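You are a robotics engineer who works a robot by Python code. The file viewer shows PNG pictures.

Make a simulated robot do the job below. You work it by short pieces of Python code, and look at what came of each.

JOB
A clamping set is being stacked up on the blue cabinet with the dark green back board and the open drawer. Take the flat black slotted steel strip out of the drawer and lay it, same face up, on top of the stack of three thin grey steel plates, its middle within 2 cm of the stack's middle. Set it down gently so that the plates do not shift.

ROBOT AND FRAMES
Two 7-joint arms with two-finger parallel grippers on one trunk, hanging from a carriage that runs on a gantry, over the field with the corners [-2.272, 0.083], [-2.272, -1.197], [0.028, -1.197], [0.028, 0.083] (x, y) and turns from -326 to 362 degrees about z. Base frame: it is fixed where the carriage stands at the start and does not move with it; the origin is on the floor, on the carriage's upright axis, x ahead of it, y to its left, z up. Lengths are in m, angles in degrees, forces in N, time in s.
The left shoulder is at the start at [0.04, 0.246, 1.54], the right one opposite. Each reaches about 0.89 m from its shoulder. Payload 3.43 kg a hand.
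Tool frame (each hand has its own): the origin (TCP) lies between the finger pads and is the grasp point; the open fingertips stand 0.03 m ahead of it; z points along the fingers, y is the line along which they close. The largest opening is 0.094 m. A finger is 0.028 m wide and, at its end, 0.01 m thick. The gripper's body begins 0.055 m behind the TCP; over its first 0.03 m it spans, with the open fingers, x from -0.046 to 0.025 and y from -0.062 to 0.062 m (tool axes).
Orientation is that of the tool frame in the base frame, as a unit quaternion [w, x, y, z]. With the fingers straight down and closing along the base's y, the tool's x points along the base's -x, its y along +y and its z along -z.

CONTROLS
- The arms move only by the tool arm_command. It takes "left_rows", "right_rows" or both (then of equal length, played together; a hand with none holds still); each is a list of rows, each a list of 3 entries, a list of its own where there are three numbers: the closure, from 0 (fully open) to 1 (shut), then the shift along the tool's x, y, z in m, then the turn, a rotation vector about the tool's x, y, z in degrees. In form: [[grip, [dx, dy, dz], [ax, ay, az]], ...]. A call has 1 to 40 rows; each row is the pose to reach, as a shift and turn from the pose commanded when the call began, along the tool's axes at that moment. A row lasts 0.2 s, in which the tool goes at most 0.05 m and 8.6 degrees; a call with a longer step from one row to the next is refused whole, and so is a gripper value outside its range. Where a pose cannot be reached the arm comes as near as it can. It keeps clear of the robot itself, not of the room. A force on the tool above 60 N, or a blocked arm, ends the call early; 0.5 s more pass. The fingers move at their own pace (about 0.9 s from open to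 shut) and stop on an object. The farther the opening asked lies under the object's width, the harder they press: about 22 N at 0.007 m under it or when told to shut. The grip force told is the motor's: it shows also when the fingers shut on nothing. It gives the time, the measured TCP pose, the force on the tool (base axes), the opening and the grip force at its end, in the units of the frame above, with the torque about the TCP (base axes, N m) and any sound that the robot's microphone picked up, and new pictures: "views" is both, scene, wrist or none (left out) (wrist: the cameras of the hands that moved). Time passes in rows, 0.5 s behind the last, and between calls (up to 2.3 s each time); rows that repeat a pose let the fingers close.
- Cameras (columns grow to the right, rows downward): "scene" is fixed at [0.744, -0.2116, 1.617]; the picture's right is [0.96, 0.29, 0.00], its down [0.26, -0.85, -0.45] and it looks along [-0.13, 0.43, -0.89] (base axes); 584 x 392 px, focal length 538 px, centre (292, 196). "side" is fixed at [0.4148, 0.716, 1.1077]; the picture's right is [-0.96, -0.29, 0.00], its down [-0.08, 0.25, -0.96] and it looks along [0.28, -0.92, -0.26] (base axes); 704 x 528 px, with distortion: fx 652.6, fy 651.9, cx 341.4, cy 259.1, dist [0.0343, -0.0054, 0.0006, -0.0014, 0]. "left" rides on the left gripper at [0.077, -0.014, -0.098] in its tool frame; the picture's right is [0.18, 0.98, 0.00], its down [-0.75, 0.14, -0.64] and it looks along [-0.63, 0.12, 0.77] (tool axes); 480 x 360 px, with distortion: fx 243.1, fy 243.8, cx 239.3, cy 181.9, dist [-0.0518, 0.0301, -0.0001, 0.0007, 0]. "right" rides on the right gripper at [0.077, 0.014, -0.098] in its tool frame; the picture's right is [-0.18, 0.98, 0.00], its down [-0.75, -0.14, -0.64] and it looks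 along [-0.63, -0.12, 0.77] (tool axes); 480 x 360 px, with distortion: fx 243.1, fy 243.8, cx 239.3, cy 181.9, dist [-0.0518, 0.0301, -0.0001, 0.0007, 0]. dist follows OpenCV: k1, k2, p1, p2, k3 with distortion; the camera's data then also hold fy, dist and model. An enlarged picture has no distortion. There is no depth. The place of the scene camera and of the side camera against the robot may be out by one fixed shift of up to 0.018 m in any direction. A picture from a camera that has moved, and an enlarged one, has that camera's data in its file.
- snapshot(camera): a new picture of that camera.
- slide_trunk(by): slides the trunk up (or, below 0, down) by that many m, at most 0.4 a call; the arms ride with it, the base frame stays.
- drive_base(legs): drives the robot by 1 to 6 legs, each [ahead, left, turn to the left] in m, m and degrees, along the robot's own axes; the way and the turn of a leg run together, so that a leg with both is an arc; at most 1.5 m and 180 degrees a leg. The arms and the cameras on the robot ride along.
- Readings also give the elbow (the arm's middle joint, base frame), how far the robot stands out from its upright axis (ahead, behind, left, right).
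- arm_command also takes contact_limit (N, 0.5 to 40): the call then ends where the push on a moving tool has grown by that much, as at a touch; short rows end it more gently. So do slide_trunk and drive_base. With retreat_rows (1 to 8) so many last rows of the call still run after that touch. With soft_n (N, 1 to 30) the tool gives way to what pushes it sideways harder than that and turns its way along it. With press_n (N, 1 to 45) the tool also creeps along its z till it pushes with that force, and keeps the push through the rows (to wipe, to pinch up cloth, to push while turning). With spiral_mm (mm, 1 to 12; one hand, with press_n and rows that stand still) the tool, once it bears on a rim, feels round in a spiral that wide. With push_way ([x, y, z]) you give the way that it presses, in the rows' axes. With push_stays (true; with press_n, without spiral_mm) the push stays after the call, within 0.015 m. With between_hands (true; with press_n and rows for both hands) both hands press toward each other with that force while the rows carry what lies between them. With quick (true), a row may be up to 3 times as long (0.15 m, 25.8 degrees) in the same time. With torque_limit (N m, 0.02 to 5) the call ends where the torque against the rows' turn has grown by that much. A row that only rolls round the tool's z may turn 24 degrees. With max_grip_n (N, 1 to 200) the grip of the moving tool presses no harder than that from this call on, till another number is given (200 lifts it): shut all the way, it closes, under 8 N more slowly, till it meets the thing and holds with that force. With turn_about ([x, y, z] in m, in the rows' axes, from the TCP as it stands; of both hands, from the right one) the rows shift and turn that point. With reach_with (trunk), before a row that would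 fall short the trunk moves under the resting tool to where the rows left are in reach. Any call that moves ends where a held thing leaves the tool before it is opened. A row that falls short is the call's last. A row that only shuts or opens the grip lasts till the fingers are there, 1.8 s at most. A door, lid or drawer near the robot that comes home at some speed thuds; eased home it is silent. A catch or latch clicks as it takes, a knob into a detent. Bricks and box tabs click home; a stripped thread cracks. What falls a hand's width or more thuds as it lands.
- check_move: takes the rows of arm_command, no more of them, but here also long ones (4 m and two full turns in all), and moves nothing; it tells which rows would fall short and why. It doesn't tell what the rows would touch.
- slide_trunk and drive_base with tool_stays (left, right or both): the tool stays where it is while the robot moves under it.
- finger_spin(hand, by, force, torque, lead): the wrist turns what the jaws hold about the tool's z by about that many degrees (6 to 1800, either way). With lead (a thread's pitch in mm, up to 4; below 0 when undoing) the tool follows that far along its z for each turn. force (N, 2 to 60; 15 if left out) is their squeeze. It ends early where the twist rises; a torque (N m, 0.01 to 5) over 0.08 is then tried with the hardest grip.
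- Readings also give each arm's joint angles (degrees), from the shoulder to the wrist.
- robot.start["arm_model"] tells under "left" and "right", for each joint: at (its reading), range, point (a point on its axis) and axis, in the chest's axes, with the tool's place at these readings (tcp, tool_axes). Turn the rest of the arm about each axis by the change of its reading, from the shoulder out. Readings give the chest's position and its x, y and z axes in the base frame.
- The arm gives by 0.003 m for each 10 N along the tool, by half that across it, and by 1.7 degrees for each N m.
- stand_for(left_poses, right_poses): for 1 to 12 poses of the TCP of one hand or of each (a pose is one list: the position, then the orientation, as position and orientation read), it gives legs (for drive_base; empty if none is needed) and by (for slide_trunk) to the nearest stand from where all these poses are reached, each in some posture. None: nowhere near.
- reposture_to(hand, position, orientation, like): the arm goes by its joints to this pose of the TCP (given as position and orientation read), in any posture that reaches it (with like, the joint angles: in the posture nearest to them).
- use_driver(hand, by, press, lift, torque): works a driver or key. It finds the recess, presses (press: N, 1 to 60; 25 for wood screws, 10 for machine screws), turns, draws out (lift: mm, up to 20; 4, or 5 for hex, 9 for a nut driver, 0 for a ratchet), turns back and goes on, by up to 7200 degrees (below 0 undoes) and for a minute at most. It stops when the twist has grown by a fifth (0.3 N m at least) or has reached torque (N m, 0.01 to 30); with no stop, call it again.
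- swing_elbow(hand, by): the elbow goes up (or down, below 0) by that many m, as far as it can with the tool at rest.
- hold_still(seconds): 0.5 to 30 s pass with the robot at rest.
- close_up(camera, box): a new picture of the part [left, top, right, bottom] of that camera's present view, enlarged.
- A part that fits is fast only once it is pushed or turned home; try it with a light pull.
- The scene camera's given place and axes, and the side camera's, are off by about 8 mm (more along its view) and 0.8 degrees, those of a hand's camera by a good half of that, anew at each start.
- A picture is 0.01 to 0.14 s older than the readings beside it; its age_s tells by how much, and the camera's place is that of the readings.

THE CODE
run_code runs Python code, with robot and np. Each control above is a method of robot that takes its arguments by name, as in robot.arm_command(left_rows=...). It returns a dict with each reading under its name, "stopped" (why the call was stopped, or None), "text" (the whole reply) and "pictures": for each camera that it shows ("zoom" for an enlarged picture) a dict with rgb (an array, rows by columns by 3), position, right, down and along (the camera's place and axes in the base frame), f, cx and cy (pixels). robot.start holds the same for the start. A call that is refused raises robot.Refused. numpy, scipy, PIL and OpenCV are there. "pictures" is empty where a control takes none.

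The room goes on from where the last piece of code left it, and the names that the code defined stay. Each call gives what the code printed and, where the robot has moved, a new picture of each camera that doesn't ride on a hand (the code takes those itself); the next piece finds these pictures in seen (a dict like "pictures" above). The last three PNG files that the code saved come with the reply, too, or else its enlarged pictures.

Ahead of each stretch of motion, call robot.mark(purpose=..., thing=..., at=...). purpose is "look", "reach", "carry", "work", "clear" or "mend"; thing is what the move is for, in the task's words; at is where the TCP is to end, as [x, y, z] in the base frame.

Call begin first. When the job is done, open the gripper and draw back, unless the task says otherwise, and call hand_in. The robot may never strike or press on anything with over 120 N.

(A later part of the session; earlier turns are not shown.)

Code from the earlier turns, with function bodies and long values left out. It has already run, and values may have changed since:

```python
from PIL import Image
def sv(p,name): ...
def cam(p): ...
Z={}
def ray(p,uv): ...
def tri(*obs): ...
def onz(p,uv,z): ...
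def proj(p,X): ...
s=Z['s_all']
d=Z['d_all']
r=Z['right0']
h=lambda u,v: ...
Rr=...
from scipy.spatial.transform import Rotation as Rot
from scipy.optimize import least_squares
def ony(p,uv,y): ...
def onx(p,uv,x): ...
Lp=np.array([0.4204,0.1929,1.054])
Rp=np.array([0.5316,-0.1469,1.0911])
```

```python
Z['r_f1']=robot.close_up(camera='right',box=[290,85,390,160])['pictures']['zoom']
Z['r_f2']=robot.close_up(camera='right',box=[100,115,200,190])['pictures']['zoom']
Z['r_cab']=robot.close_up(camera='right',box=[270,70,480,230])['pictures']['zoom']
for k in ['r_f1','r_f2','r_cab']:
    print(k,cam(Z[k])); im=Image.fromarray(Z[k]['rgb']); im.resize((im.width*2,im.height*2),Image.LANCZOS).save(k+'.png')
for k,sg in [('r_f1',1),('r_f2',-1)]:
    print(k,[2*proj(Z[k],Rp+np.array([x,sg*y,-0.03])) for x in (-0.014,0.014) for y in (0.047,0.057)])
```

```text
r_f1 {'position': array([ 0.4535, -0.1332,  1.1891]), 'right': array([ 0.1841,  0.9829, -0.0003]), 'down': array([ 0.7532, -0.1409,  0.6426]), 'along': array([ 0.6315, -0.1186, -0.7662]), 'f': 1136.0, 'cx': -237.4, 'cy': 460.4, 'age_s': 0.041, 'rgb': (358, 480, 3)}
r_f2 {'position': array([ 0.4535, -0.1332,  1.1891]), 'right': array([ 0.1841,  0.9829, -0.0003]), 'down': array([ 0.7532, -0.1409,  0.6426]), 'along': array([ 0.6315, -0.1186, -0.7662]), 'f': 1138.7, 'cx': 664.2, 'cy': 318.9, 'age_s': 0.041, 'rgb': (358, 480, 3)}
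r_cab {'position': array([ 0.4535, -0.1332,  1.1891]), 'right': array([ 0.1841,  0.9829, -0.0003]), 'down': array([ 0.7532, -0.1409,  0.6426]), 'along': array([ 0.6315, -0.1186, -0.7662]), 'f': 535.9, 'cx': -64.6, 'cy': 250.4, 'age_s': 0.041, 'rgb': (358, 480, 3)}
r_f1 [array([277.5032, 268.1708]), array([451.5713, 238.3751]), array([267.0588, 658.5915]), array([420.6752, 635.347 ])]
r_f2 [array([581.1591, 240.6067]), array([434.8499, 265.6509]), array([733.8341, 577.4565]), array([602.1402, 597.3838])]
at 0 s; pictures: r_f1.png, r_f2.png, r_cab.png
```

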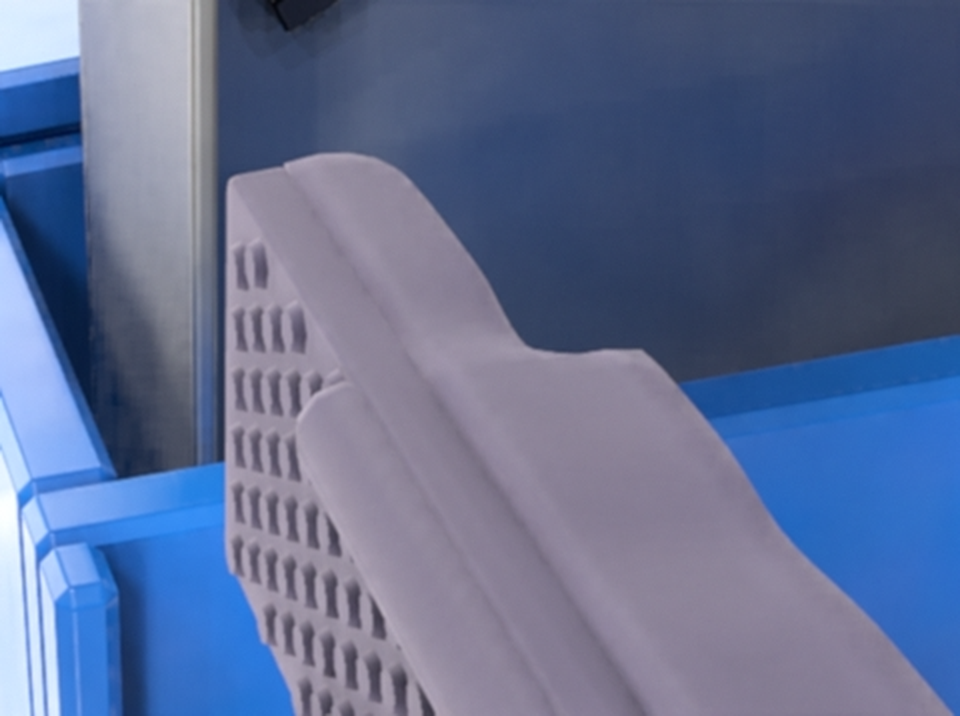

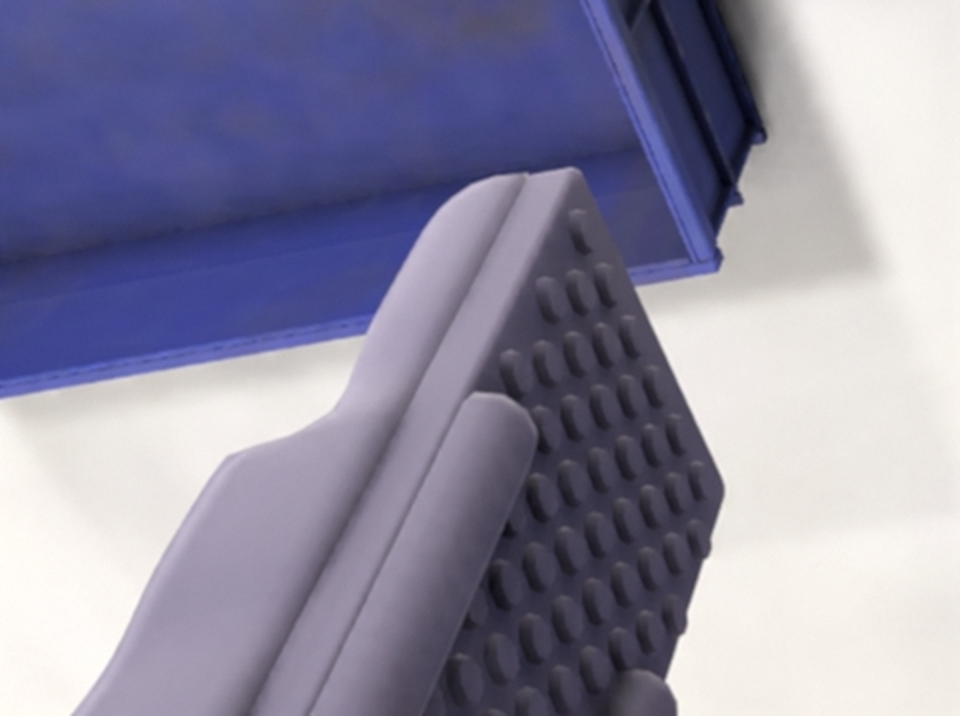

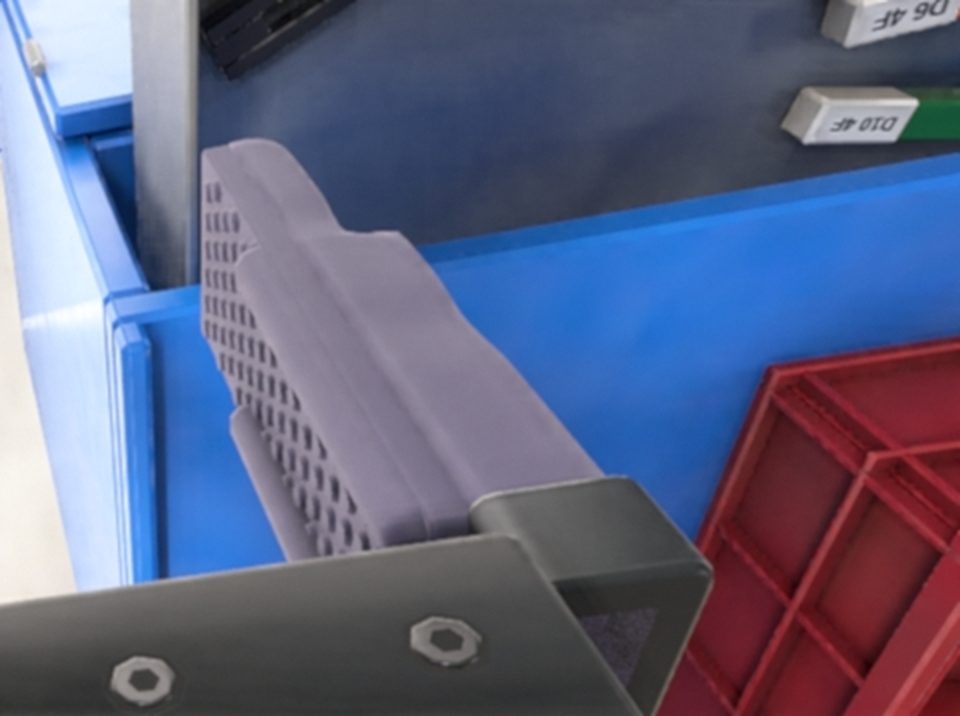

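```python
def q2R(q): return Rot.from_quat([q[1],q[2],q[3],q[0]]).as_matrix()
def R2q(R):
    q=Rot.from_matrix(R).as_quat();return [q[3],q[0],q[1],q[2]]
def camR(p):
    M=np.array([p['right'],p['down'],p['along']]).T
    U,_,V=np.linalg.svd(M);return U@V
def corr(p,c):
    # c: 6-vector in the camera's own axes (shift, rotation vector)
    R=camR(p);q=dict(p);q['position']=p['position']+R@c[:3]
    R2=R@Rot.from_rotvec(c[3:]).as_matrix();q['right'],q['down'],q['along']=R2.T
    return q
V=lambda *a:np.array(a,float)
known=[('side',Z['d_h'],h(812,974),Lp+V(0,.056,-.03)),('side',Z['d_h'],h(348,572),Rp+V(0,.056,-.03)),
('scene',Z['s_lh'],h(534,723),Lp+V(0,-.056,-.03)),('scene',Z['s_lh'],h(749,340),Lp+V(0,.047,-.03)),
('scene',Z['s_rh'],h(650,342),Rp+V(.014,.047,-.03)),('scene',Z['s_rh'],h(455,765),Rp+V(.014,-.047,-.03)),
('right',Z['r_f1'],h(228,175),Rp+V(-.014,.047,-.03)),('right',Z['r_f1'],h(228,574),Rp+V(.014,.047,-.03)),
('right',Z['r_f2'],h(578,166),Rp+V(-.014,-.047,-.03)),('right',Z['r_f2'],h(726,490),Rp+V(.014,-.047,-.03))]
pts={}
for k,(a,b,c) in Rr.items(): pts['strip'+k]=[('scene',Z['s_strip'],a),('side',Z['d_strip'],b),('right',Z['r_strip'],c)]
for k,(a,b) in {'-x-y':((206,268),(418,179)),'+x-y':((344,312),(233,162)),'ctr':((297,188),(233,220)),'-x-y bottom':((192,290),(427,301))}.items(): pts['stack'+k]=[('scene',Z['s_stack'],a),('side',Z['d_stack'],b)]
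pts['cabcorner']=[('scene',s,h(590,722)),('side',d,h(617,556)),('right',Z['r_cab'],h(122,345))]
pts['crate_b']=[('scene',s,h(786,425)),('side',d,h(300,722)),('right',Z['r_cab'],h(772,368))]
pts['D10']=[('scene',s,h(644,361)),('right',Z['r_cab'],h(803,88))]
CN=['scene','side','right']
def solve(known,pts,flat=()):
    names=list(pts);X0=np.concatenate([tri(*[(p,uv) for _,p,uv in pts[n]])[0] for n in names])
    def res(x):
        C={n:x[6*i:6*i+6] for i,n in enumerate(CN)};sh=x[18:21];P=dict(zip(names,x[21:].reshape(-1,3)));out=[]
        def e(cn,p,uv,X,sig):
            q=corr(p,C[cn]);o,dd=ray(q,uv);v=X-o;dist=np.linalg.norm(v)
            return np.cross(v,dd)/np.hypot(sig,dist*0.0007)
        for cn,p,uv,X in known: out+=list(e(cn,p,uv,X,0.0008))
        for n in names:
            for cn,p,uv in pts[n]: out+=list(e(cn,p,uv,P[n],0.002 if n in('cabcorner','crate_b','D10') else 0.0004))
        for cn,p in (('scene',s),('side',d)):
            out+=list((C[cn][:3]-camR(p).T@sh)/V(.005,.005,.008))+list(C[cn][3:]/np.radians(.5))
        out+=list(sh/.009)+list(C['right'][:3]/.003)+list(C['right'][3:]/np.radians(.35))
        for g in flat:
            z=V(*[P[n][2] for n in g]);out+=list((z-z.mean())/.0005)
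        return np.array(out)
    o=least_squares(res,np.r_[np.zeros(21),X0],x_scale=0.01)
    cov=np.linalg.inv(o.jac.T@o.jac);sd=np.sqrt(np.diag(cov))
    C={n:o.x[6*i:6*i+6] for i,n in enumerate(CN)};P=dict(zip(names,o.x[21:].reshape(-1,3)))
    print('cost',o.cost,'n',len(o.fun))
    for n in C: print(n,C[n][:3],np.degrees(C[n][3:]))
    for i,n in enumerate(names): print(n,P[n],sd[21+3*i:24+3*i])
    return C,P
FL=[['strip'+k for k in Rr],['stack-x-y','stack+x-y','stackctr']]
C,P=solve(known,pts,FL)
sc=corr(s,C['scene']);dc=corr(d,C['side'])
zt=P['stack-x-y bottom'][2]
print('top edge',[onz(sc,h(*uv),zt) for uv in [(600,700),(680,440),(810,45)]],[onz(dc,h(*uv),zt) for uv in [(617,586),(300,860)]],[onz(corr(Z['r_cab'],C['right']),h(*uv),zt) for uv in [(440,268),(940,180)]])
for z in [0.765,0.775,0.785]:
  print(z,'side wall',[onz(sc,h(*uv),z) for uv in [(292,580),(598,680)]],[onz(dc,h(*uv),z) for uv in [(1075,718),(570,661)]])
```

```text
cost 110.93630441172077 n 142
scene [0.0093 0.0058 0.0211] [ 0.7109 -1.4952 -0.6204]
side [-0.0045  0.0141  0.0038] [ 0.0044  0.3709 -0.1954]
right [-0.001   0.005  -0.0053] [-0.5843  0.8413  0.4254]
strip+y,-x [0.5948 0.0857 0.6821] [0.0016 0.0014 0.0028]
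strip+y,+x [0.6203 0.0977 0.6818] [0.0017 0.0015 0.0028]
strip-y,+x [0.6627 0.0093 0.6815] [0.0018 0.0014 0.0029]
strip-y,-x [ 0.6369 -0.0037  0.6818] [0.0017 0.0013 0.0028]
stack-x-y [0.8295 0.034  0.8494] [0.0018 0.0015 0.0022]
stack+x-y [0.8791 0.0338 0.8492] [0.0021 0.0016 0.0022]
stackctr [0.8542 0.073  0.8493] [0.0019 0.0016 0.0022]
stack-x-y bottom [0.8293 0.0339 0.8192] [0.0019 0.0015 0.0023]
cabcorner [ 0.6972 -0.0737  0.8379] [0.0019 0.0017 0.0026]
crate_b [0.7705 0.1957 0.8239] [0.0022 0.0023 0.0028]
D10 [0.6542 0.2061 0.8024] [0.0021 0.0036 0.0053]
top edge [array([ 0.6986, -0.0547,  0.8192]), array([0.6967, 0.1576, 0.8192]), array([0.7004, 0.6033, 0.8192])] [array([ 0.6955, -0.0684,  0.8192]), array([0.7011, 0.304 , 0.8192])] [array([0.6968, 0.0551, 0.8192]), array([0.6941, 0.235 , 0.8192])]
0.765 side wall [array([ 0.4313, -0.0311,  0.765 ]), array([ 0.6889, -0.0305,  0.765 ])] [array([ 0.3969, -0.0633,  0.765 ]), array([ 0.727 , -0.0602,  0.765 ])]
0.775 side wall [array([ 0.4351, -0.0331,  0.775 ]), array([ 0.6896, -0.0326,  0.775 ])] [array([ 0.3975, -0.0395,  0.775 ]), array([ 0.7176, -0.0365,  0.775 ])]
0.785 side wall [array([ 0.439 , -0.0352,  0.785 ]), array([ 0.6904, -0.0347,  0.785 ])] [array([ 0.3982, -0.0157,  0.785 ]), array([ 0.7082, -0.0128,  0.785 ])]
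at 0 s; pictures: none, as the robot has not moved
```

```python
pts.pop('D10')
C,P=solve(known,pts,FL)
sc=corr(s,C['scene']);dc=corr(d,C['side'])
zt=P['stack-x-y bottom'][2]
print('top edge',[onz(sc,h(*uv),zt) for uv in [(600,700),(680,440),(810,45)]],[onz(dc,h(*uv),zt) for uv in [(617,586),(300,860)]],[onz(corr(Z['r_cab'],C['right']),h(*uv),zt) for uv in [(440,268),(940,180)]])
for z in [0.765,0.775,0.785]:
  print(z,'side wall',[onz(sc,h(*uv),z) for uv in [(292,580),(598,680)]],[onz(dc,h(*uv),z) for uv in [(1075,718),(570,661)]])
ctr=np.mean([P['strip'+k] for k in Rr],0);ax=(P['strip+y,-x']+P['strip+y,+x']-P['strip-y,-x']-P['strip-y,+x'])/2
print('ctr',ctr,'len',np.linalg.norm(ax),'dir',np.degrees(np.arctan2(ax[1],ax[0])),'w',np.linalg.norm(P['strip+y,-x']-P['strip+y,+x']))
dz=corr(Z['d_strip'],C['side'])
print('bottom',ony(dz,(321,403),P['strip+y,+x'][1]),ony(dz,(442,392),P['strip+y,-x'][1]))
ss=corr(Z['s_stack'],C['scene'])
print('stack top',[onz(ss,uv,P['stackctr'][2]) for uv in [(206,268),(344,312),(385,109),(253,70),(297,188)]])
print('crate', [onz(sc,h(*uv),zt+0.12) for uv in [(822,347),(1168,440),(905,5)]])
def toolR(yaw,tilt=0):
    # fingers down; yaw about base z from the start orientation; tilt about tool y
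    R0=np.diag([-1.,1,-1])
    return Rot.from_euler('z',yaw,degrees=True).as_matrix()@R0@Rot.from_euler('y',tilt,degrees=True).as_matrix()
for hand in ['left','right']:
    poses=[list(ctr+V(0,0,.02))+R2q(toolR(-65)), list(V(.86,.07,.882))+R2q(toolR(-90))]
    try: print(hand,robot.stand_for(**{hand+'_poses':poses})['text'])
    except Exception as e: print(hand,repr(e))
```

```text
cost 22.095088119501348 n 136
scene [ 0.0099 -0.0013  0.0161] [ 0.1905 -1.4307 -0.882 ]
side [-0.0067  0.0136 -0.0033] [-0.1232  0.3966 -0.1073]
right [ 0.0003  0.0047 -0.0037] [-0.5938  0.4002  0.5445]
strip+y,-x [0.5972 0.0847 0.6772] [0.0017 0.0015 0.0029]
strip+y,+x [0.6229 0.0967 0.677 ] [0.0017 0.0015 0.0029]
strip-y,+x [0.6655 0.0077 0.6767] [0.0018 0.0014 0.0029]
strip-y,-x [ 0.6394 -0.0052  0.6769] [0.0018 0.0013 0.0029]
stack-x-y [0.833  0.035  0.8481] [0.0019 0.0015 0.0022]
stack+x-y [0.8831 0.035  0.848 ] [0.0021 0.0016 0.0022]
stackctr [0.8579 0.0744 0.848 ] [0.002  0.0016 0.0022]
stack-x-y bottom [0.8331 0.0347 0.8174] [0.002  0.0015 0.0023]
cabcorner [ 0.6996 -0.0749  0.8353] [0.0019 0.0017 0.0027]
crate_b [0.7741 0.1959 0.8209] [0.0022 0.0022 0.0028]
top edge [array([ 0.7014, -0.0553,  0.8174]), array([0.6988, 0.1584, 0.8174]), array([0.7011, 0.6043, 0.8174])] [array([ 0.6974, -0.0675,  0.8174]), array([0.7043, 0.3066, 0.8174])] [array([0.6983, 0.0526, 0.8174]), array([0.6963, 0.2314, 0.8174])]
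0.765 side wall [array([ 0.433 , -0.0336,  0.765 ]), array([ 0.692 , -0.0318,  0.765 ])] [array([ 0.3965, -0.0562,  0.765 ]), array([ 0.7272, -0.054 ,  0.765 ])]
0.775 side wall [array([ 0.4368, -0.0356,  0.775 ]), array([ 0.6927, -0.0338,  0.775 ])] [array([ 0.3972, -0.0326,  0.775 ]), array([ 0.7178, -0.0304,  0.775 ])]
0.785 side wall [array([ 0.4406, -0.0376,  0.785 ]), array([ 0.6934, -0.0358,  0.785 ])] [array([ 0.3979, -0.009 ,  0.785 ]), array([ 0.7085, -0.0069,  0.785 ])]
ctr [0.6313 0.046  0.677 ] len 0.09901545252504072 dir 115.36076729343462 w 0.028410134827761457
bottom [0.6232 0.0967 0.6637] [0.5965 0.0847 0.6642]
stack top [array([0.8329, 0.035 , 0.848 ]), array([0.883 , 0.0348, 0.848 ]), array([0.8826, 0.1144, 0.848 ]), array([0.8327, 0.1142, 0.848 ]), array([0.8578, 0.0744, 0.848 ])]
crate [array([0.7818, 0.204 , 0.9374]), array([1.0183, 0.2054, 0.9374]), array([0.7745, 0.5499, 0.9374])]
left legs: [[0.0277, 0.0, 0.0], [0.0, 0.0, -60.0]]
by: -0.4
right legs: [[0.0277, 0.0803, 0.0], [0.0, 0.0, 60.0]]
by: -0.4
at 0 s; pictures: scene, side
```

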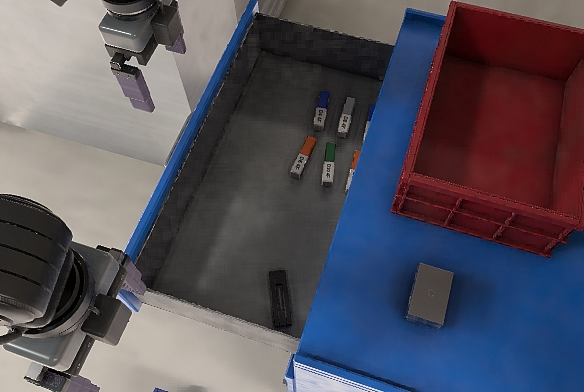

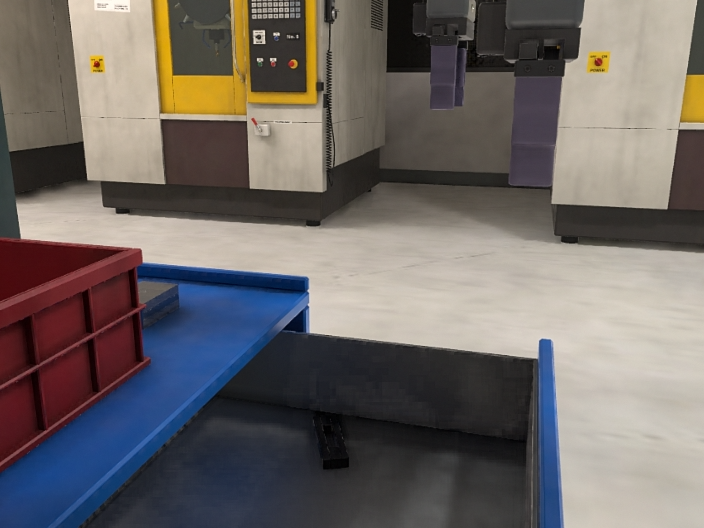

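```python
from scipy.spatial.transform import Slerp
from scipy.interpolate import CubicSpline, PchipInterpolator
st={'p':np.array(robot.start['left_position']),'R':q2R(robot.start['left_orientation']),'g':0.0}
def upd(o):
    st['p']=np.array(o['left_position']);st['R']=q2R(o['left_orientation']);st['o']=o
def mkrows(ps,Rs,gs):
    rows=[]
    for p,R,g in zip(ps,Rs,gs):
        rows.append([float(g),[float(x) for x in st['R'].T@(p-st['p'])],[float(x) for x in np.degrees(Rot.from_matrix(st['R'].T@R).as_rotvec())]])
    return rows
def ease(n):
    t=np.arange(1,n+1)/n;return 0.5*(1-np.cos(np.pi*t))
def line(p1,R1,n,g0,g1):
    u=ease(n);sl=Slerp([0,1],Rot.from_matrix([st['R'],R1]))
    return mkrows([st['p']+(p1-st['p'])*x for x in u],sl(u).as_matrix(),g0+(g1-g0)*u)
def steps(rows):
    a=np.array([[0,0,0]]+[r[1] for r in rows]);b=Rot.from_rotvec(np.radians([[0,0,0]]+[r[2] for r in rows]))
    return np.linalg.norm(np.diff(a,axis=0),axis=1).max(),np.degrees((b[:-1].inv()*b[1:]).magnitude()).max()
YAW=115.36-180
G=0.38
pA=V(0.59,0.07,1.054)
rows=line(pA,toolR(YAW),13,0,G);print(steps(rows))
print(robot.check_move(left_rows=rows)['text'])
```

```text
(np.float64(0.025246196904860838), np.float64(7.791501927847039))
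every row is in reach
at 0 s; pictures: scene, side
```

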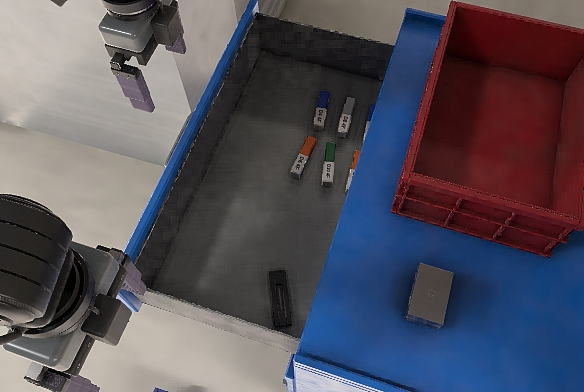

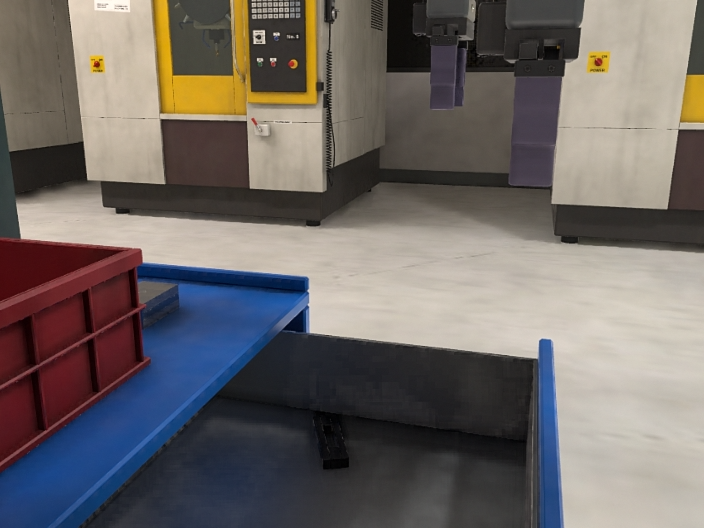

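```python
robot.mark(purpose='reach',thing='flat black slotted steel strip',at=[0.631,0.046,0.697])
o=robot.arm_command(left_rows=rows,views='wrist');upd(o);print(o['text'])
Z['L1']=o['pictures']['left'];T1=(st['p'].copy(),st['R'].copy())
if o['stopped'] is None:
    o=robot.drive_base(legs=[[0.02,0.012,-60]],tool_stays='left');upd(o);print(o['text'])
Z['L2']=robot.snapshot(camera='left')['pictures']['left']
Image.fromarray(Z['L2']['rgb']).resize((960,720),Image.LANCZOS).save('L2.png')
```

```text
t: 3.5
left_position: [0.5903, 0.0694, 1.0547]
left_orientation: [0.002, 0.535, 0.845, 0.001]
left_contact_force: [-0.7, 0.1, 0.4]
left_ft_torque: [0.01, 0.03, -0.03]
left_width: 0.0577
left_grip_force: 0.1
left_joint angles: [34.1, -8.6, -12.9, 54.2, -17.7, -88.9, -31.5]
left_elbow: [0.2552, 0.1904, 1.2813]
right_position: [0.5317, -0.1469, 1.0911]
right_orientation: [0.001, 0.001, 1.0, -0.001]
right_contact_force: [-0.7, 0.4, -0.3]
right_ft_torque: [-0.01, -0.01, 0.03]
right_width: 0.0943
right_grip_force: 0.0
right_joint angles: [19.2, -3.4, -11.7, 83.5, 2.8, -102.9, 9.5]
right_elbow: [0.1765, -0.22, 1.2319]
left joints allow a turn about the tool's z of: [270.0, -160.0]
trunk travel left (down, up): [-0.693, 0.088]
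robot x, y, heading: [-0.002, 0.0, 0.2]
stands out: [0.645, 0.094, 0.311, 0.307]
chest position: [-0.0, -0.0005, 1.5409]
chest axes: [[1.0, 0.0, 0.0001], [0.0, 1.0, 0.0], [-0.0001, 0.0, 1.0]]
t: 12.2
left_position: [0.5887, 0.0681, 1.0543]
left_orientation: [-0.002, 0.537, 0.844, 0.0]
left_contact_force: [0.4, 0.3, 0.2]
left_ft_torque: [0.01, -0.01, 0.04]
left_width: 0.0577
left_grip_force: 0.0
left_joint angles: [-1.7, -9.4, 62.2, 110.8, -14.8, -102.3, -52.9]
left_elbow: [0.2329, 0.0705, 1.2014]
right_position: [0.1573, -0.534, 1.0909]
right_orientation: [0.0, 0.501, 0.865, 0.0]
right_contact_force: [0.5, -0.2, 0.0]
right_ft_torque: [0.0, 0.01, 0.01]
right_width: 0.0943
right_grip_force: 0.1
right_joint angles: [19.1, -3.5, -11.7, 83.5, 2.8, -102.9, 9.5]
right_elbow: [-0.0828, -0.265, 1.2312]
trunk travel left (down, up): [-0.693, 0.088]
robot x, y, heading: [0.0196, -0.0006, -60.2]
stands out: [0.577, 0.094, 0.582, 0.307]
chest position: [0.0209, 0.0016, 1.5397]
chest axes: [[0.4967, -0.8679, 0.0], [0.8679, 0.4967, -0.0002], [0.0001, 0.0001, 1.0]]
at 12 s; pictures: scene, side, L2.png
```

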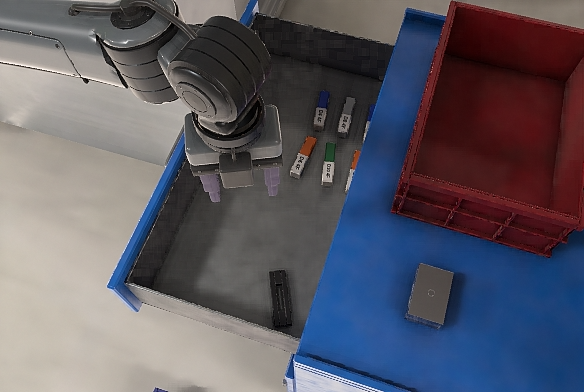

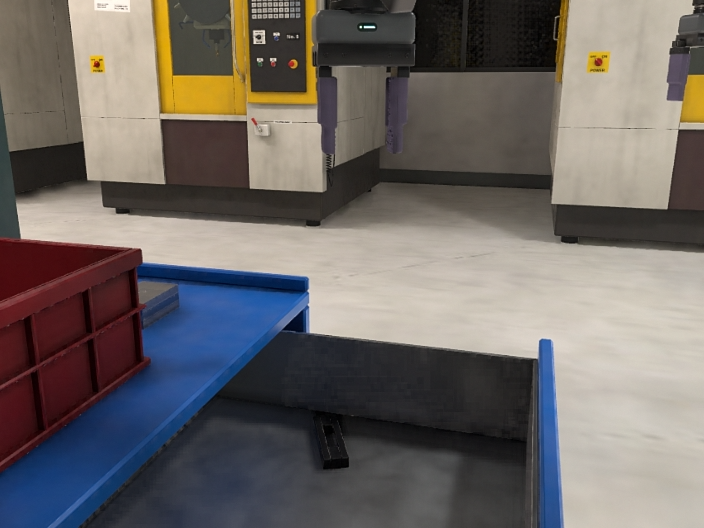

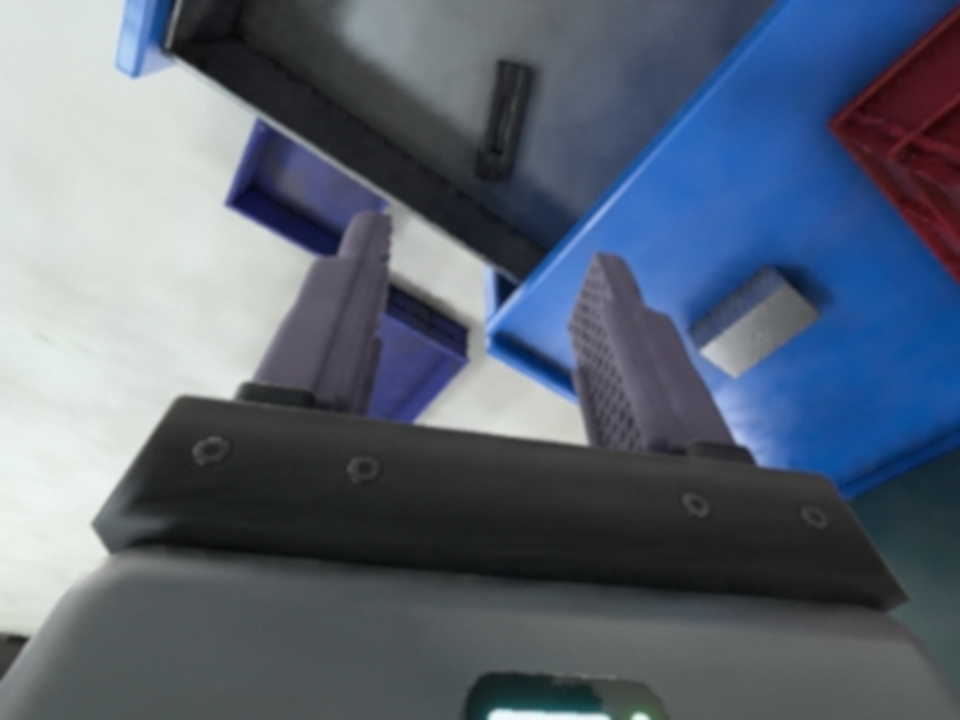

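```python
T2=(st['p'].copy(),st['R'].copy());W2=o['left_width']
def zoom(key,camera,box,k=2):
    Z[key]=robot.close_up(camera=camera,box=box)['pictures']['zoom'];im=Image.fromarray(Z[key]['rgb']);im.resize((im.width*k,im.height*k),Image.LANCZOS).save(key+'.png')
zoom('L2_strip','left',[200,20,300,100])
zoom('L2_stack','left',[325,120,425,200])
zoom('L2_f','left',[160,80,340,200])
print([2*proj(Z['L2_strip'],P['strip'+k]) for k in Rr])
```

```text
[array([470.6462, 137.9694]), array([613.0528, 168.9203]), array([506.6803, 666.8707]), array([378.3228, 646.1833])]
at 12 s; pictures: L2_strip.png, L2_stack.png, L2_f.png
```

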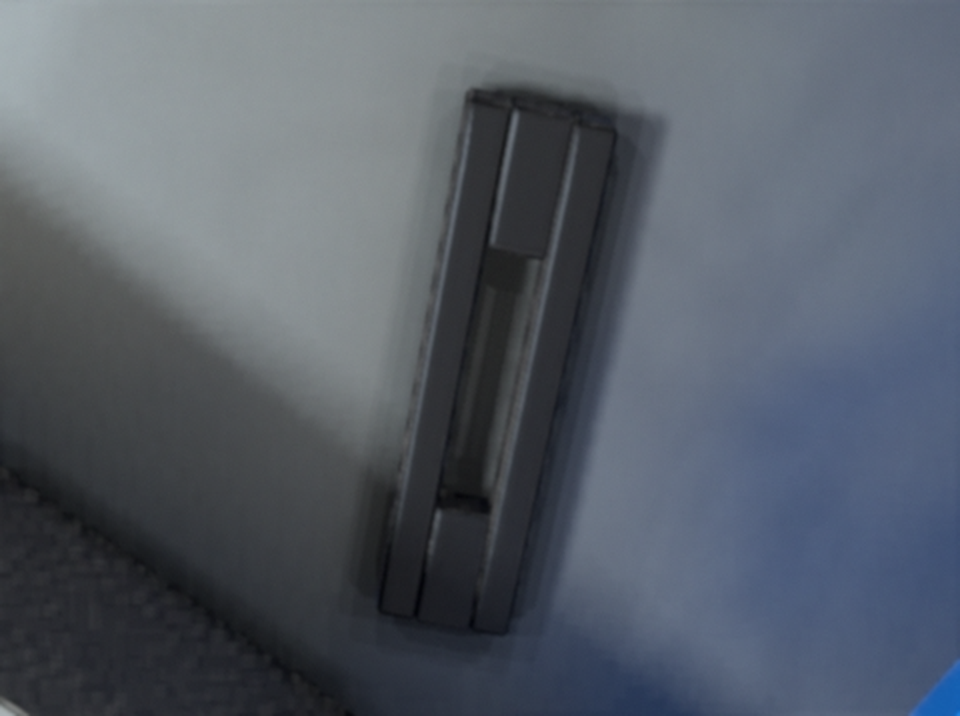

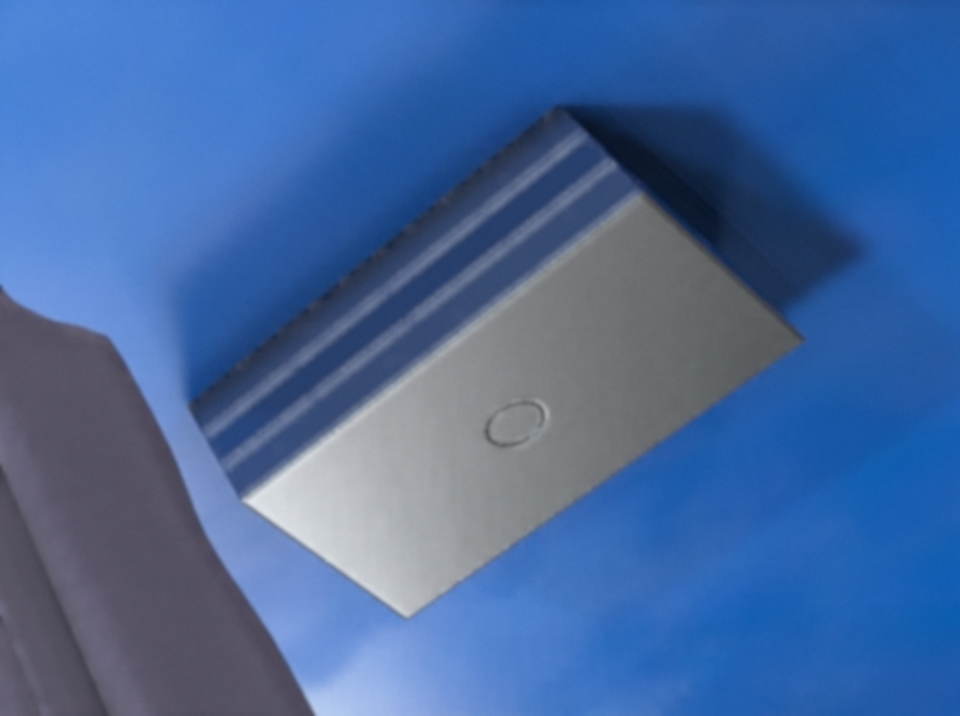

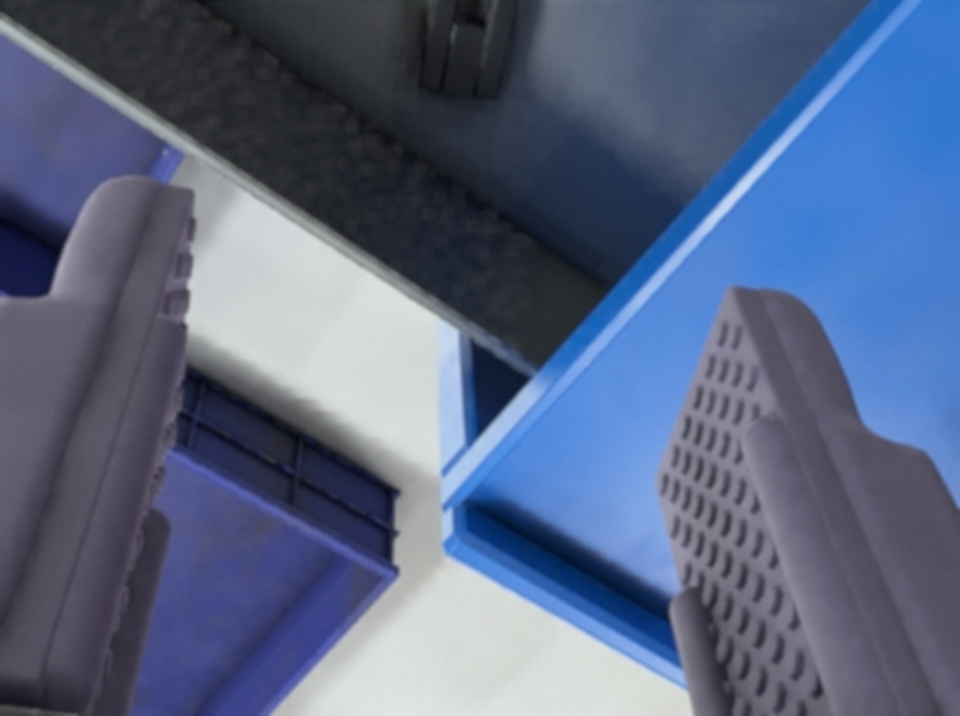

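```python
o=robot.slide_trunk(by=-0.24);upd(o);print(o['text'])
T3=(st['p'].copy(),st['R'].copy());W3=o['left_width']
Z['L3']=robot.snapshot(camera='left')['pictures']['left']
uv=np.array([proj(Z['L3'],P['strip'+k]) for k in Rr]);print(uv)
c=uv.mean(0);hh=max(np.ptp(uv[:,1])/2+20,40)
zoom('L3_strip','left',[int(max(0,c[0]-hh*4/3)),int(max(0,c[1]-hh)),int(c[0]+hh*4/3),int(c[1]+hh)])
Image.fromarray(Z['L3']['rgb']).resize((960,720),Image.LANCZOS).save('L3.png')
zoom('d3','side',[260,290,440,480])
```

```text
t: 15.8
left_position: [0.5902, 0.0668, 0.8143]
left_orientation: [-0.002, 0.537, 0.844, 0.0]
left_contact_force: [-0.3, 0.4, -0.3]
left_ft_torque: [0.0, 0.01, 0.02]
left_width: 0.0577
left_grip_force: 0.1
left_joint angles: [-1.8, -9.4, 62.2, 110.4, -14.8, -101.8, -52.7]
left_elbow: [0.2315, 0.0709, 0.9632]
right_position: [0.1568, -0.5335, 0.8516]
right_orientation: [0.0, 0.501, 0.865, 0.0]
right_contact_force: [0.1, 0.0, 0.0]
right_ft_torque: [0.02, 0.02, -0.02]
right_width: 0.0943
right_grip_force: 0.0
right_joint angles: [19.1, -3.4, -11.6, 83.2, 2.7, -102.6, 9.5]
right_elbow: [-0.0803, -0.2612, 0.997]
trunk travel left (down, up): [-0.453, 0.328]
robot x, y, heading: [0.0197, -0.0006, -60.2]
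stands out: [0.577, 0.094, 0.582, 0.307]
chest position: [0.0215, 0.002, 1.303]
chest axes: [[0.4968, -0.8679, 0.0], [0.8679, 0.4968, 0.0], [0.0, 0.0, 1.0]]
[[256.6486  75.7518]
 [285.9152  81.5255]
 [261.8098 165.0781]
 [237.6596 161.9773]]
at 16 s; pictures: scene, side, L3_strip.png, L3.png, d3.png
```

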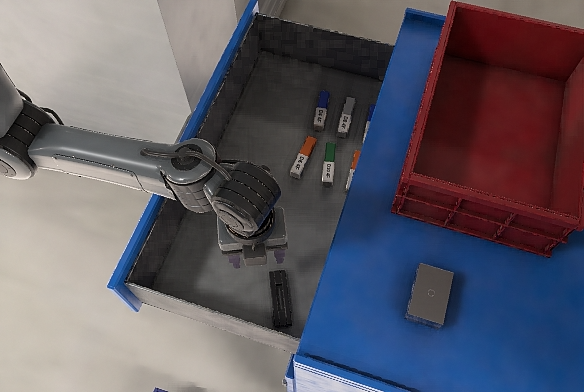

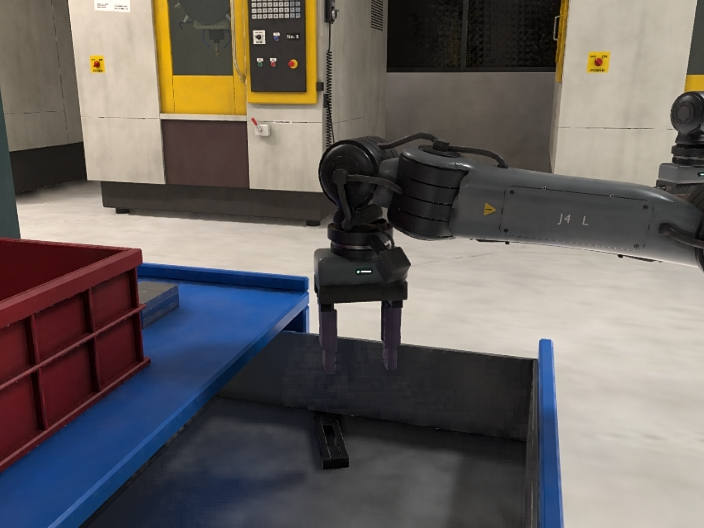

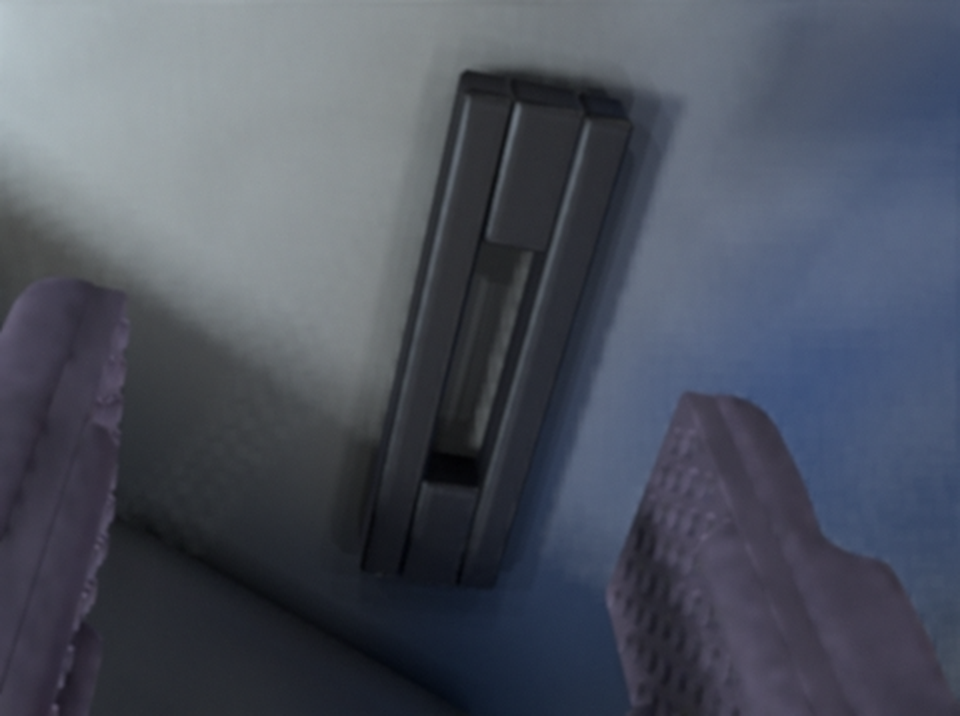

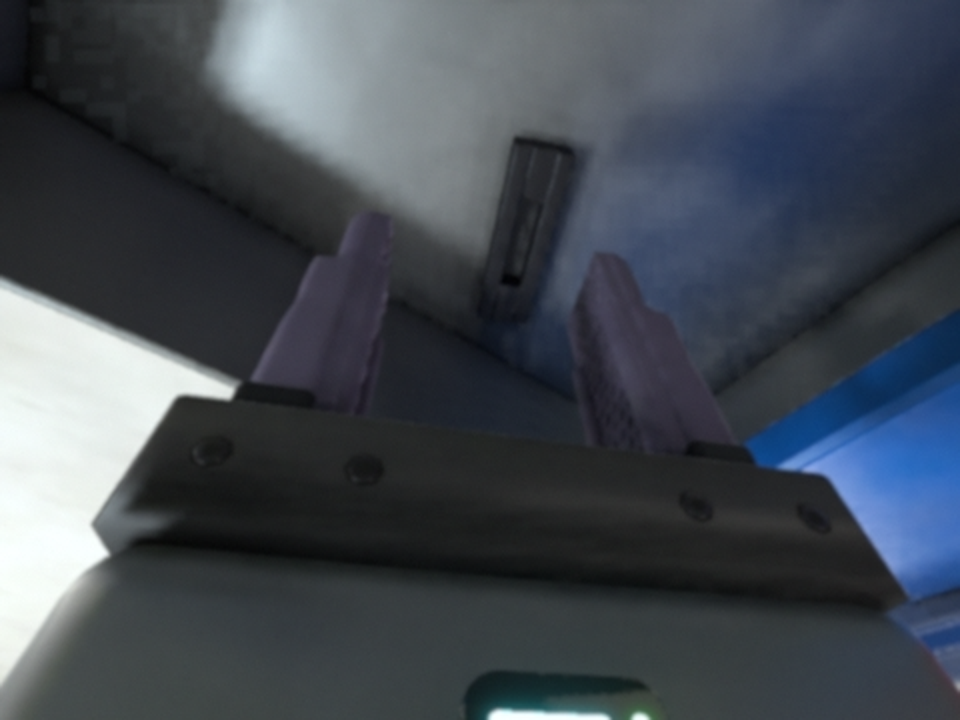

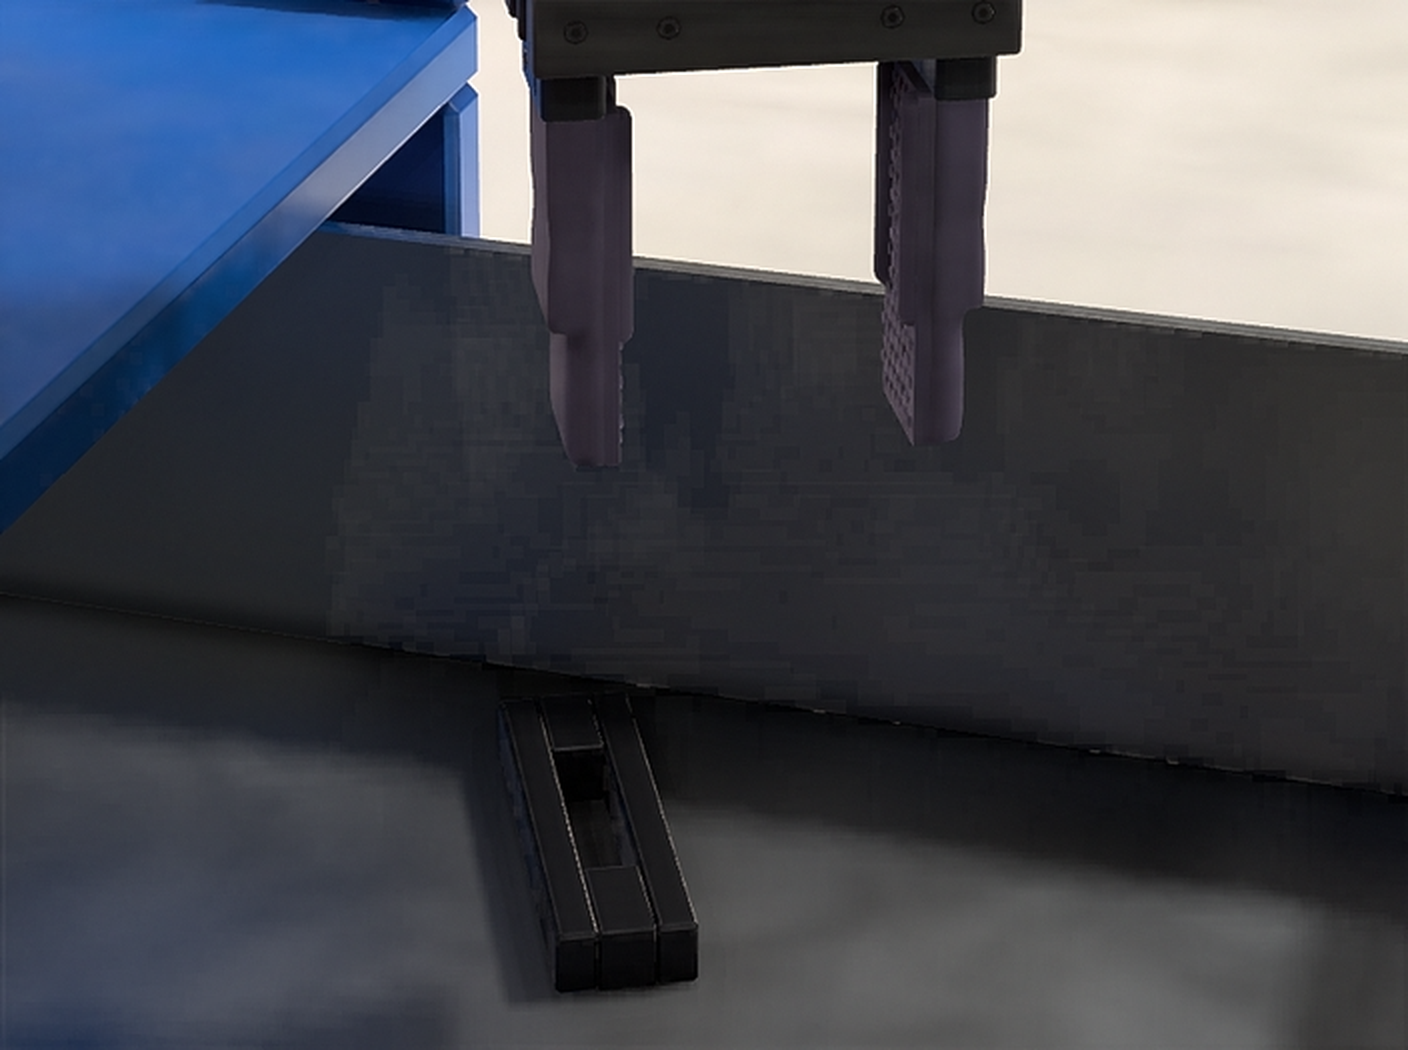

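```python
zoom('s3','scene',[200,190,330,340])
tp=lambda T,*v:T[0]+T[1]@V(*v)
known2=known+[('side',Z['d3'],h(620,467),tp(T3,.014,W3/2,.03)),('side',Z['d3'],h(914,445),tp(T3,.014,-W3/2,.03)),
('left',Z['L2_f'],h(193,189),tp(T2,.014,-W2/2,.03)),('left',Z['L2_f'],h(732,286),tp(T2,.014,W2/2,.03)),('left',Z['L2_f'],h(658,484),tp(T2,-.014,W2/2,.03))]
pts2={k:list(v) for k,v in pts.items()}
for k,a,b in zip(Rr,[(469,103),(617,130),(508,635),(379,613)],[(463,90),(633,122),(495,588),(362,572)]):
    pts2['strip'+k]+=[('left',Z['L2_strip'],h(*a)),('left',Z['L3_strip'],h(*b))]
for k,a in {'-x-y':(243,499),'+x-y':(408,618),'ctr':(517,423),'-x-y bottom':(190,406)}.items(): pts2['stack'+k]+=[('left',Z['L2_stack'],h(*a))]
pts2['stack+x+y']=[('scene',Z['s_stack'],(385,109)),('left',Z['L2_stack'],h(804,339))]
pts2['stack-x+y']=[('scene',Z['s_stack'],(253,70)),('left',Z['L2_stack'],h(641,193))]
pts2['stripb-x']=[('side',Z['d_strip'],(442,392)),('left',Z['L3_strip'],h(461,71))]
pts2['stripb+x']=[('side',Z['d_strip'],(321,403)),('left',Z['L3_strip'],h(624,99))]
CN=['scene','side','right','left']
def solve2(known,pts,flat=()):
    names=list(pts);X0=np.concatenate([tri(*[(p,uv) for _,p,uv in pts[n]])[0] for n in names]);N=6*len(CN)
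    RK=[ray(p,uv) for _,p,uv,_ in known]
    def res(x):
        C={n:x[6*i:6*i+6] for i,n in enumerate(CN)};sh=x[N:N+3];P=dict(zip(names,x[N+3:].reshape(-1,3)));out=[]
        def e(cn,p,uv,X,sig):
            q=corr(p,C[cn]);o,dd=ray(q,uv);v=X-o;dist=np.linalg.norm(v)
            return np.cross(v,dd)/np.hypot(sig,dist*0.0007)
        for cn,p,uv,X in known: out+=list(e(cn,p,uv,X,0.0008))
        for n in names:
            for cn,p,uv in pts[n]: out+=list(e(cn,p,uv,P[n],0.002 if n in('cabcorner','crate_b') else 0.0007 if cn=='left' else 0.0004))
        for cn,p in (('scene',s),('side',d)):
            out+=list((C[cn][:3]-camR(p).T@sh)/V(.005,.005,.008))+list(C[cn][3:]/np.radians(.6))
        out+=list(sh/.009)
        for cn in('left','right'): out+=list(C[cn][:3]/.003)+list(C[cn][3:]/np.radians(.4))
        for g in flat:
            z=V(*[P[n][2] for n in g]);out+=list((z-z.mean())/.0005)
        return np.array(out)
    o=least_squares(res,np.r_[np.zeros(N+3),X0],x_scale=0.01)
    cov=np.linalg.inv(o.jac.T@o.jac);sd=np.sqrt(np.diag(cov))
    C={n:o.x[6*i:6*i+6] for i,n in enumerate(CN)};P=dict(zip(names,o.x[N+3:].reshape(-1,3)))
    print('cost',o.cost,'n',len(o.fun))
    for n in C: print(n,C[n][:3],np.degrees(C[n][3:]))
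    for i,n in enumerate(names): print(n,P[n],sd[N+3+3*i:N+6+3*i])
    return C,P
FL2=[FL[0],FL[1]+['stack+x+y','stack-x+y']]
C,P=solve2(known2,pts2,FL2)
ctr=np.mean([P['strip'+k] for k in Rr],0);ax=(P['strip+y,-x']+P['strip+y,+x']-P['strip-y,-x']-P['strip-y,+x'])/2
print('ctr',ctr,'len',np.linalg.norm(ax),'dir',np.degrees(np.arctan2(ax[1],ax[0])),'w',np.linalg.norm(P['strip+y,-x']-P['strip+y,+x']))
zt=P['stack-x-y bottom'][2]
sc=corr(s,C['scene']);lf=corr(Z['L2_f'],C['left'])
print('edge',[onz(sc,h(*uv),zt) for uv in [(600,700),(680,440)]],[onz(lf,h(*uv),zt-.002) for uv in [(445,498),(905,0)]])
```

```text
cost 28.645082571535227 n 219
scene [0.011  0.0009 0.0178] [ 0.3103 -1.5625 -0.7119]
side [-0.0057  0.0137  0.0012] [-0.0513  0.394  -0.1747]
right [ 0.0002  0.0048 -0.0036] [-0.5537  0.4284  0.5052]
left [-0.0042  0.0023  0.0007] [-0.5304  0.3514  0.0762]
strip+y,-x [0.596  0.0835 0.6794] [0.0007 0.0008 0.0011]
strip+y,+x [0.6218 0.0959 0.6791] [0.0007 0.0008 0.0011]
strip-y,+x [0.6642 0.0073 0.6788] [0.0008 0.0009 0.0011]
strip-y,-x [ 0.6382 -0.0056  0.6791] [0.0008 0.0009 0.0011]
stack-x-y [0.8313 0.0337 0.8486] [0.001  0.0009 0.001 ]
stack+x-y [0.8812 0.0336 0.8484] [0.0011 0.001  0.001 ]
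stackctr [0.8562 0.073  0.8485] [0.001 0.001 0.001]
stack-x-y bottom [0.8315 0.0334 0.8185] [0.001  0.0009 0.0011]
cabcorner [ 0.6985 -0.0752  0.8364] [0.0015 0.0015 0.002 ]
crate_b [0.7726 0.1945 0.8219] [0.0016 0.0018 0.0019]
stack+x+y [0.8808 0.1127 0.8485] [0.0012 0.001  0.0011]
stack-x+y [0.8313 0.1126 0.8485] [0.0011 0.001  0.0011]
stripb-x [0.596  0.0829 0.6659] [0.0008 0.001  0.0015]
stripb+x [0.6221 0.0961 0.6662] [0.0008 0.001  0.0015]
ctr [0.63   0.0453 0.6791] len 0.09842109066731722 dir 115.47436798244493 w 0.028637774487429844
edge [array([ 0.7001, -0.0558,  0.8185]), array([0.6978, 0.1571, 0.8185])] [array([ 0.6946, -0.0695,  0.8165]), array([0.6965, 0.121 , 0.8165])]
at 16 s; pictures: s3.png
```

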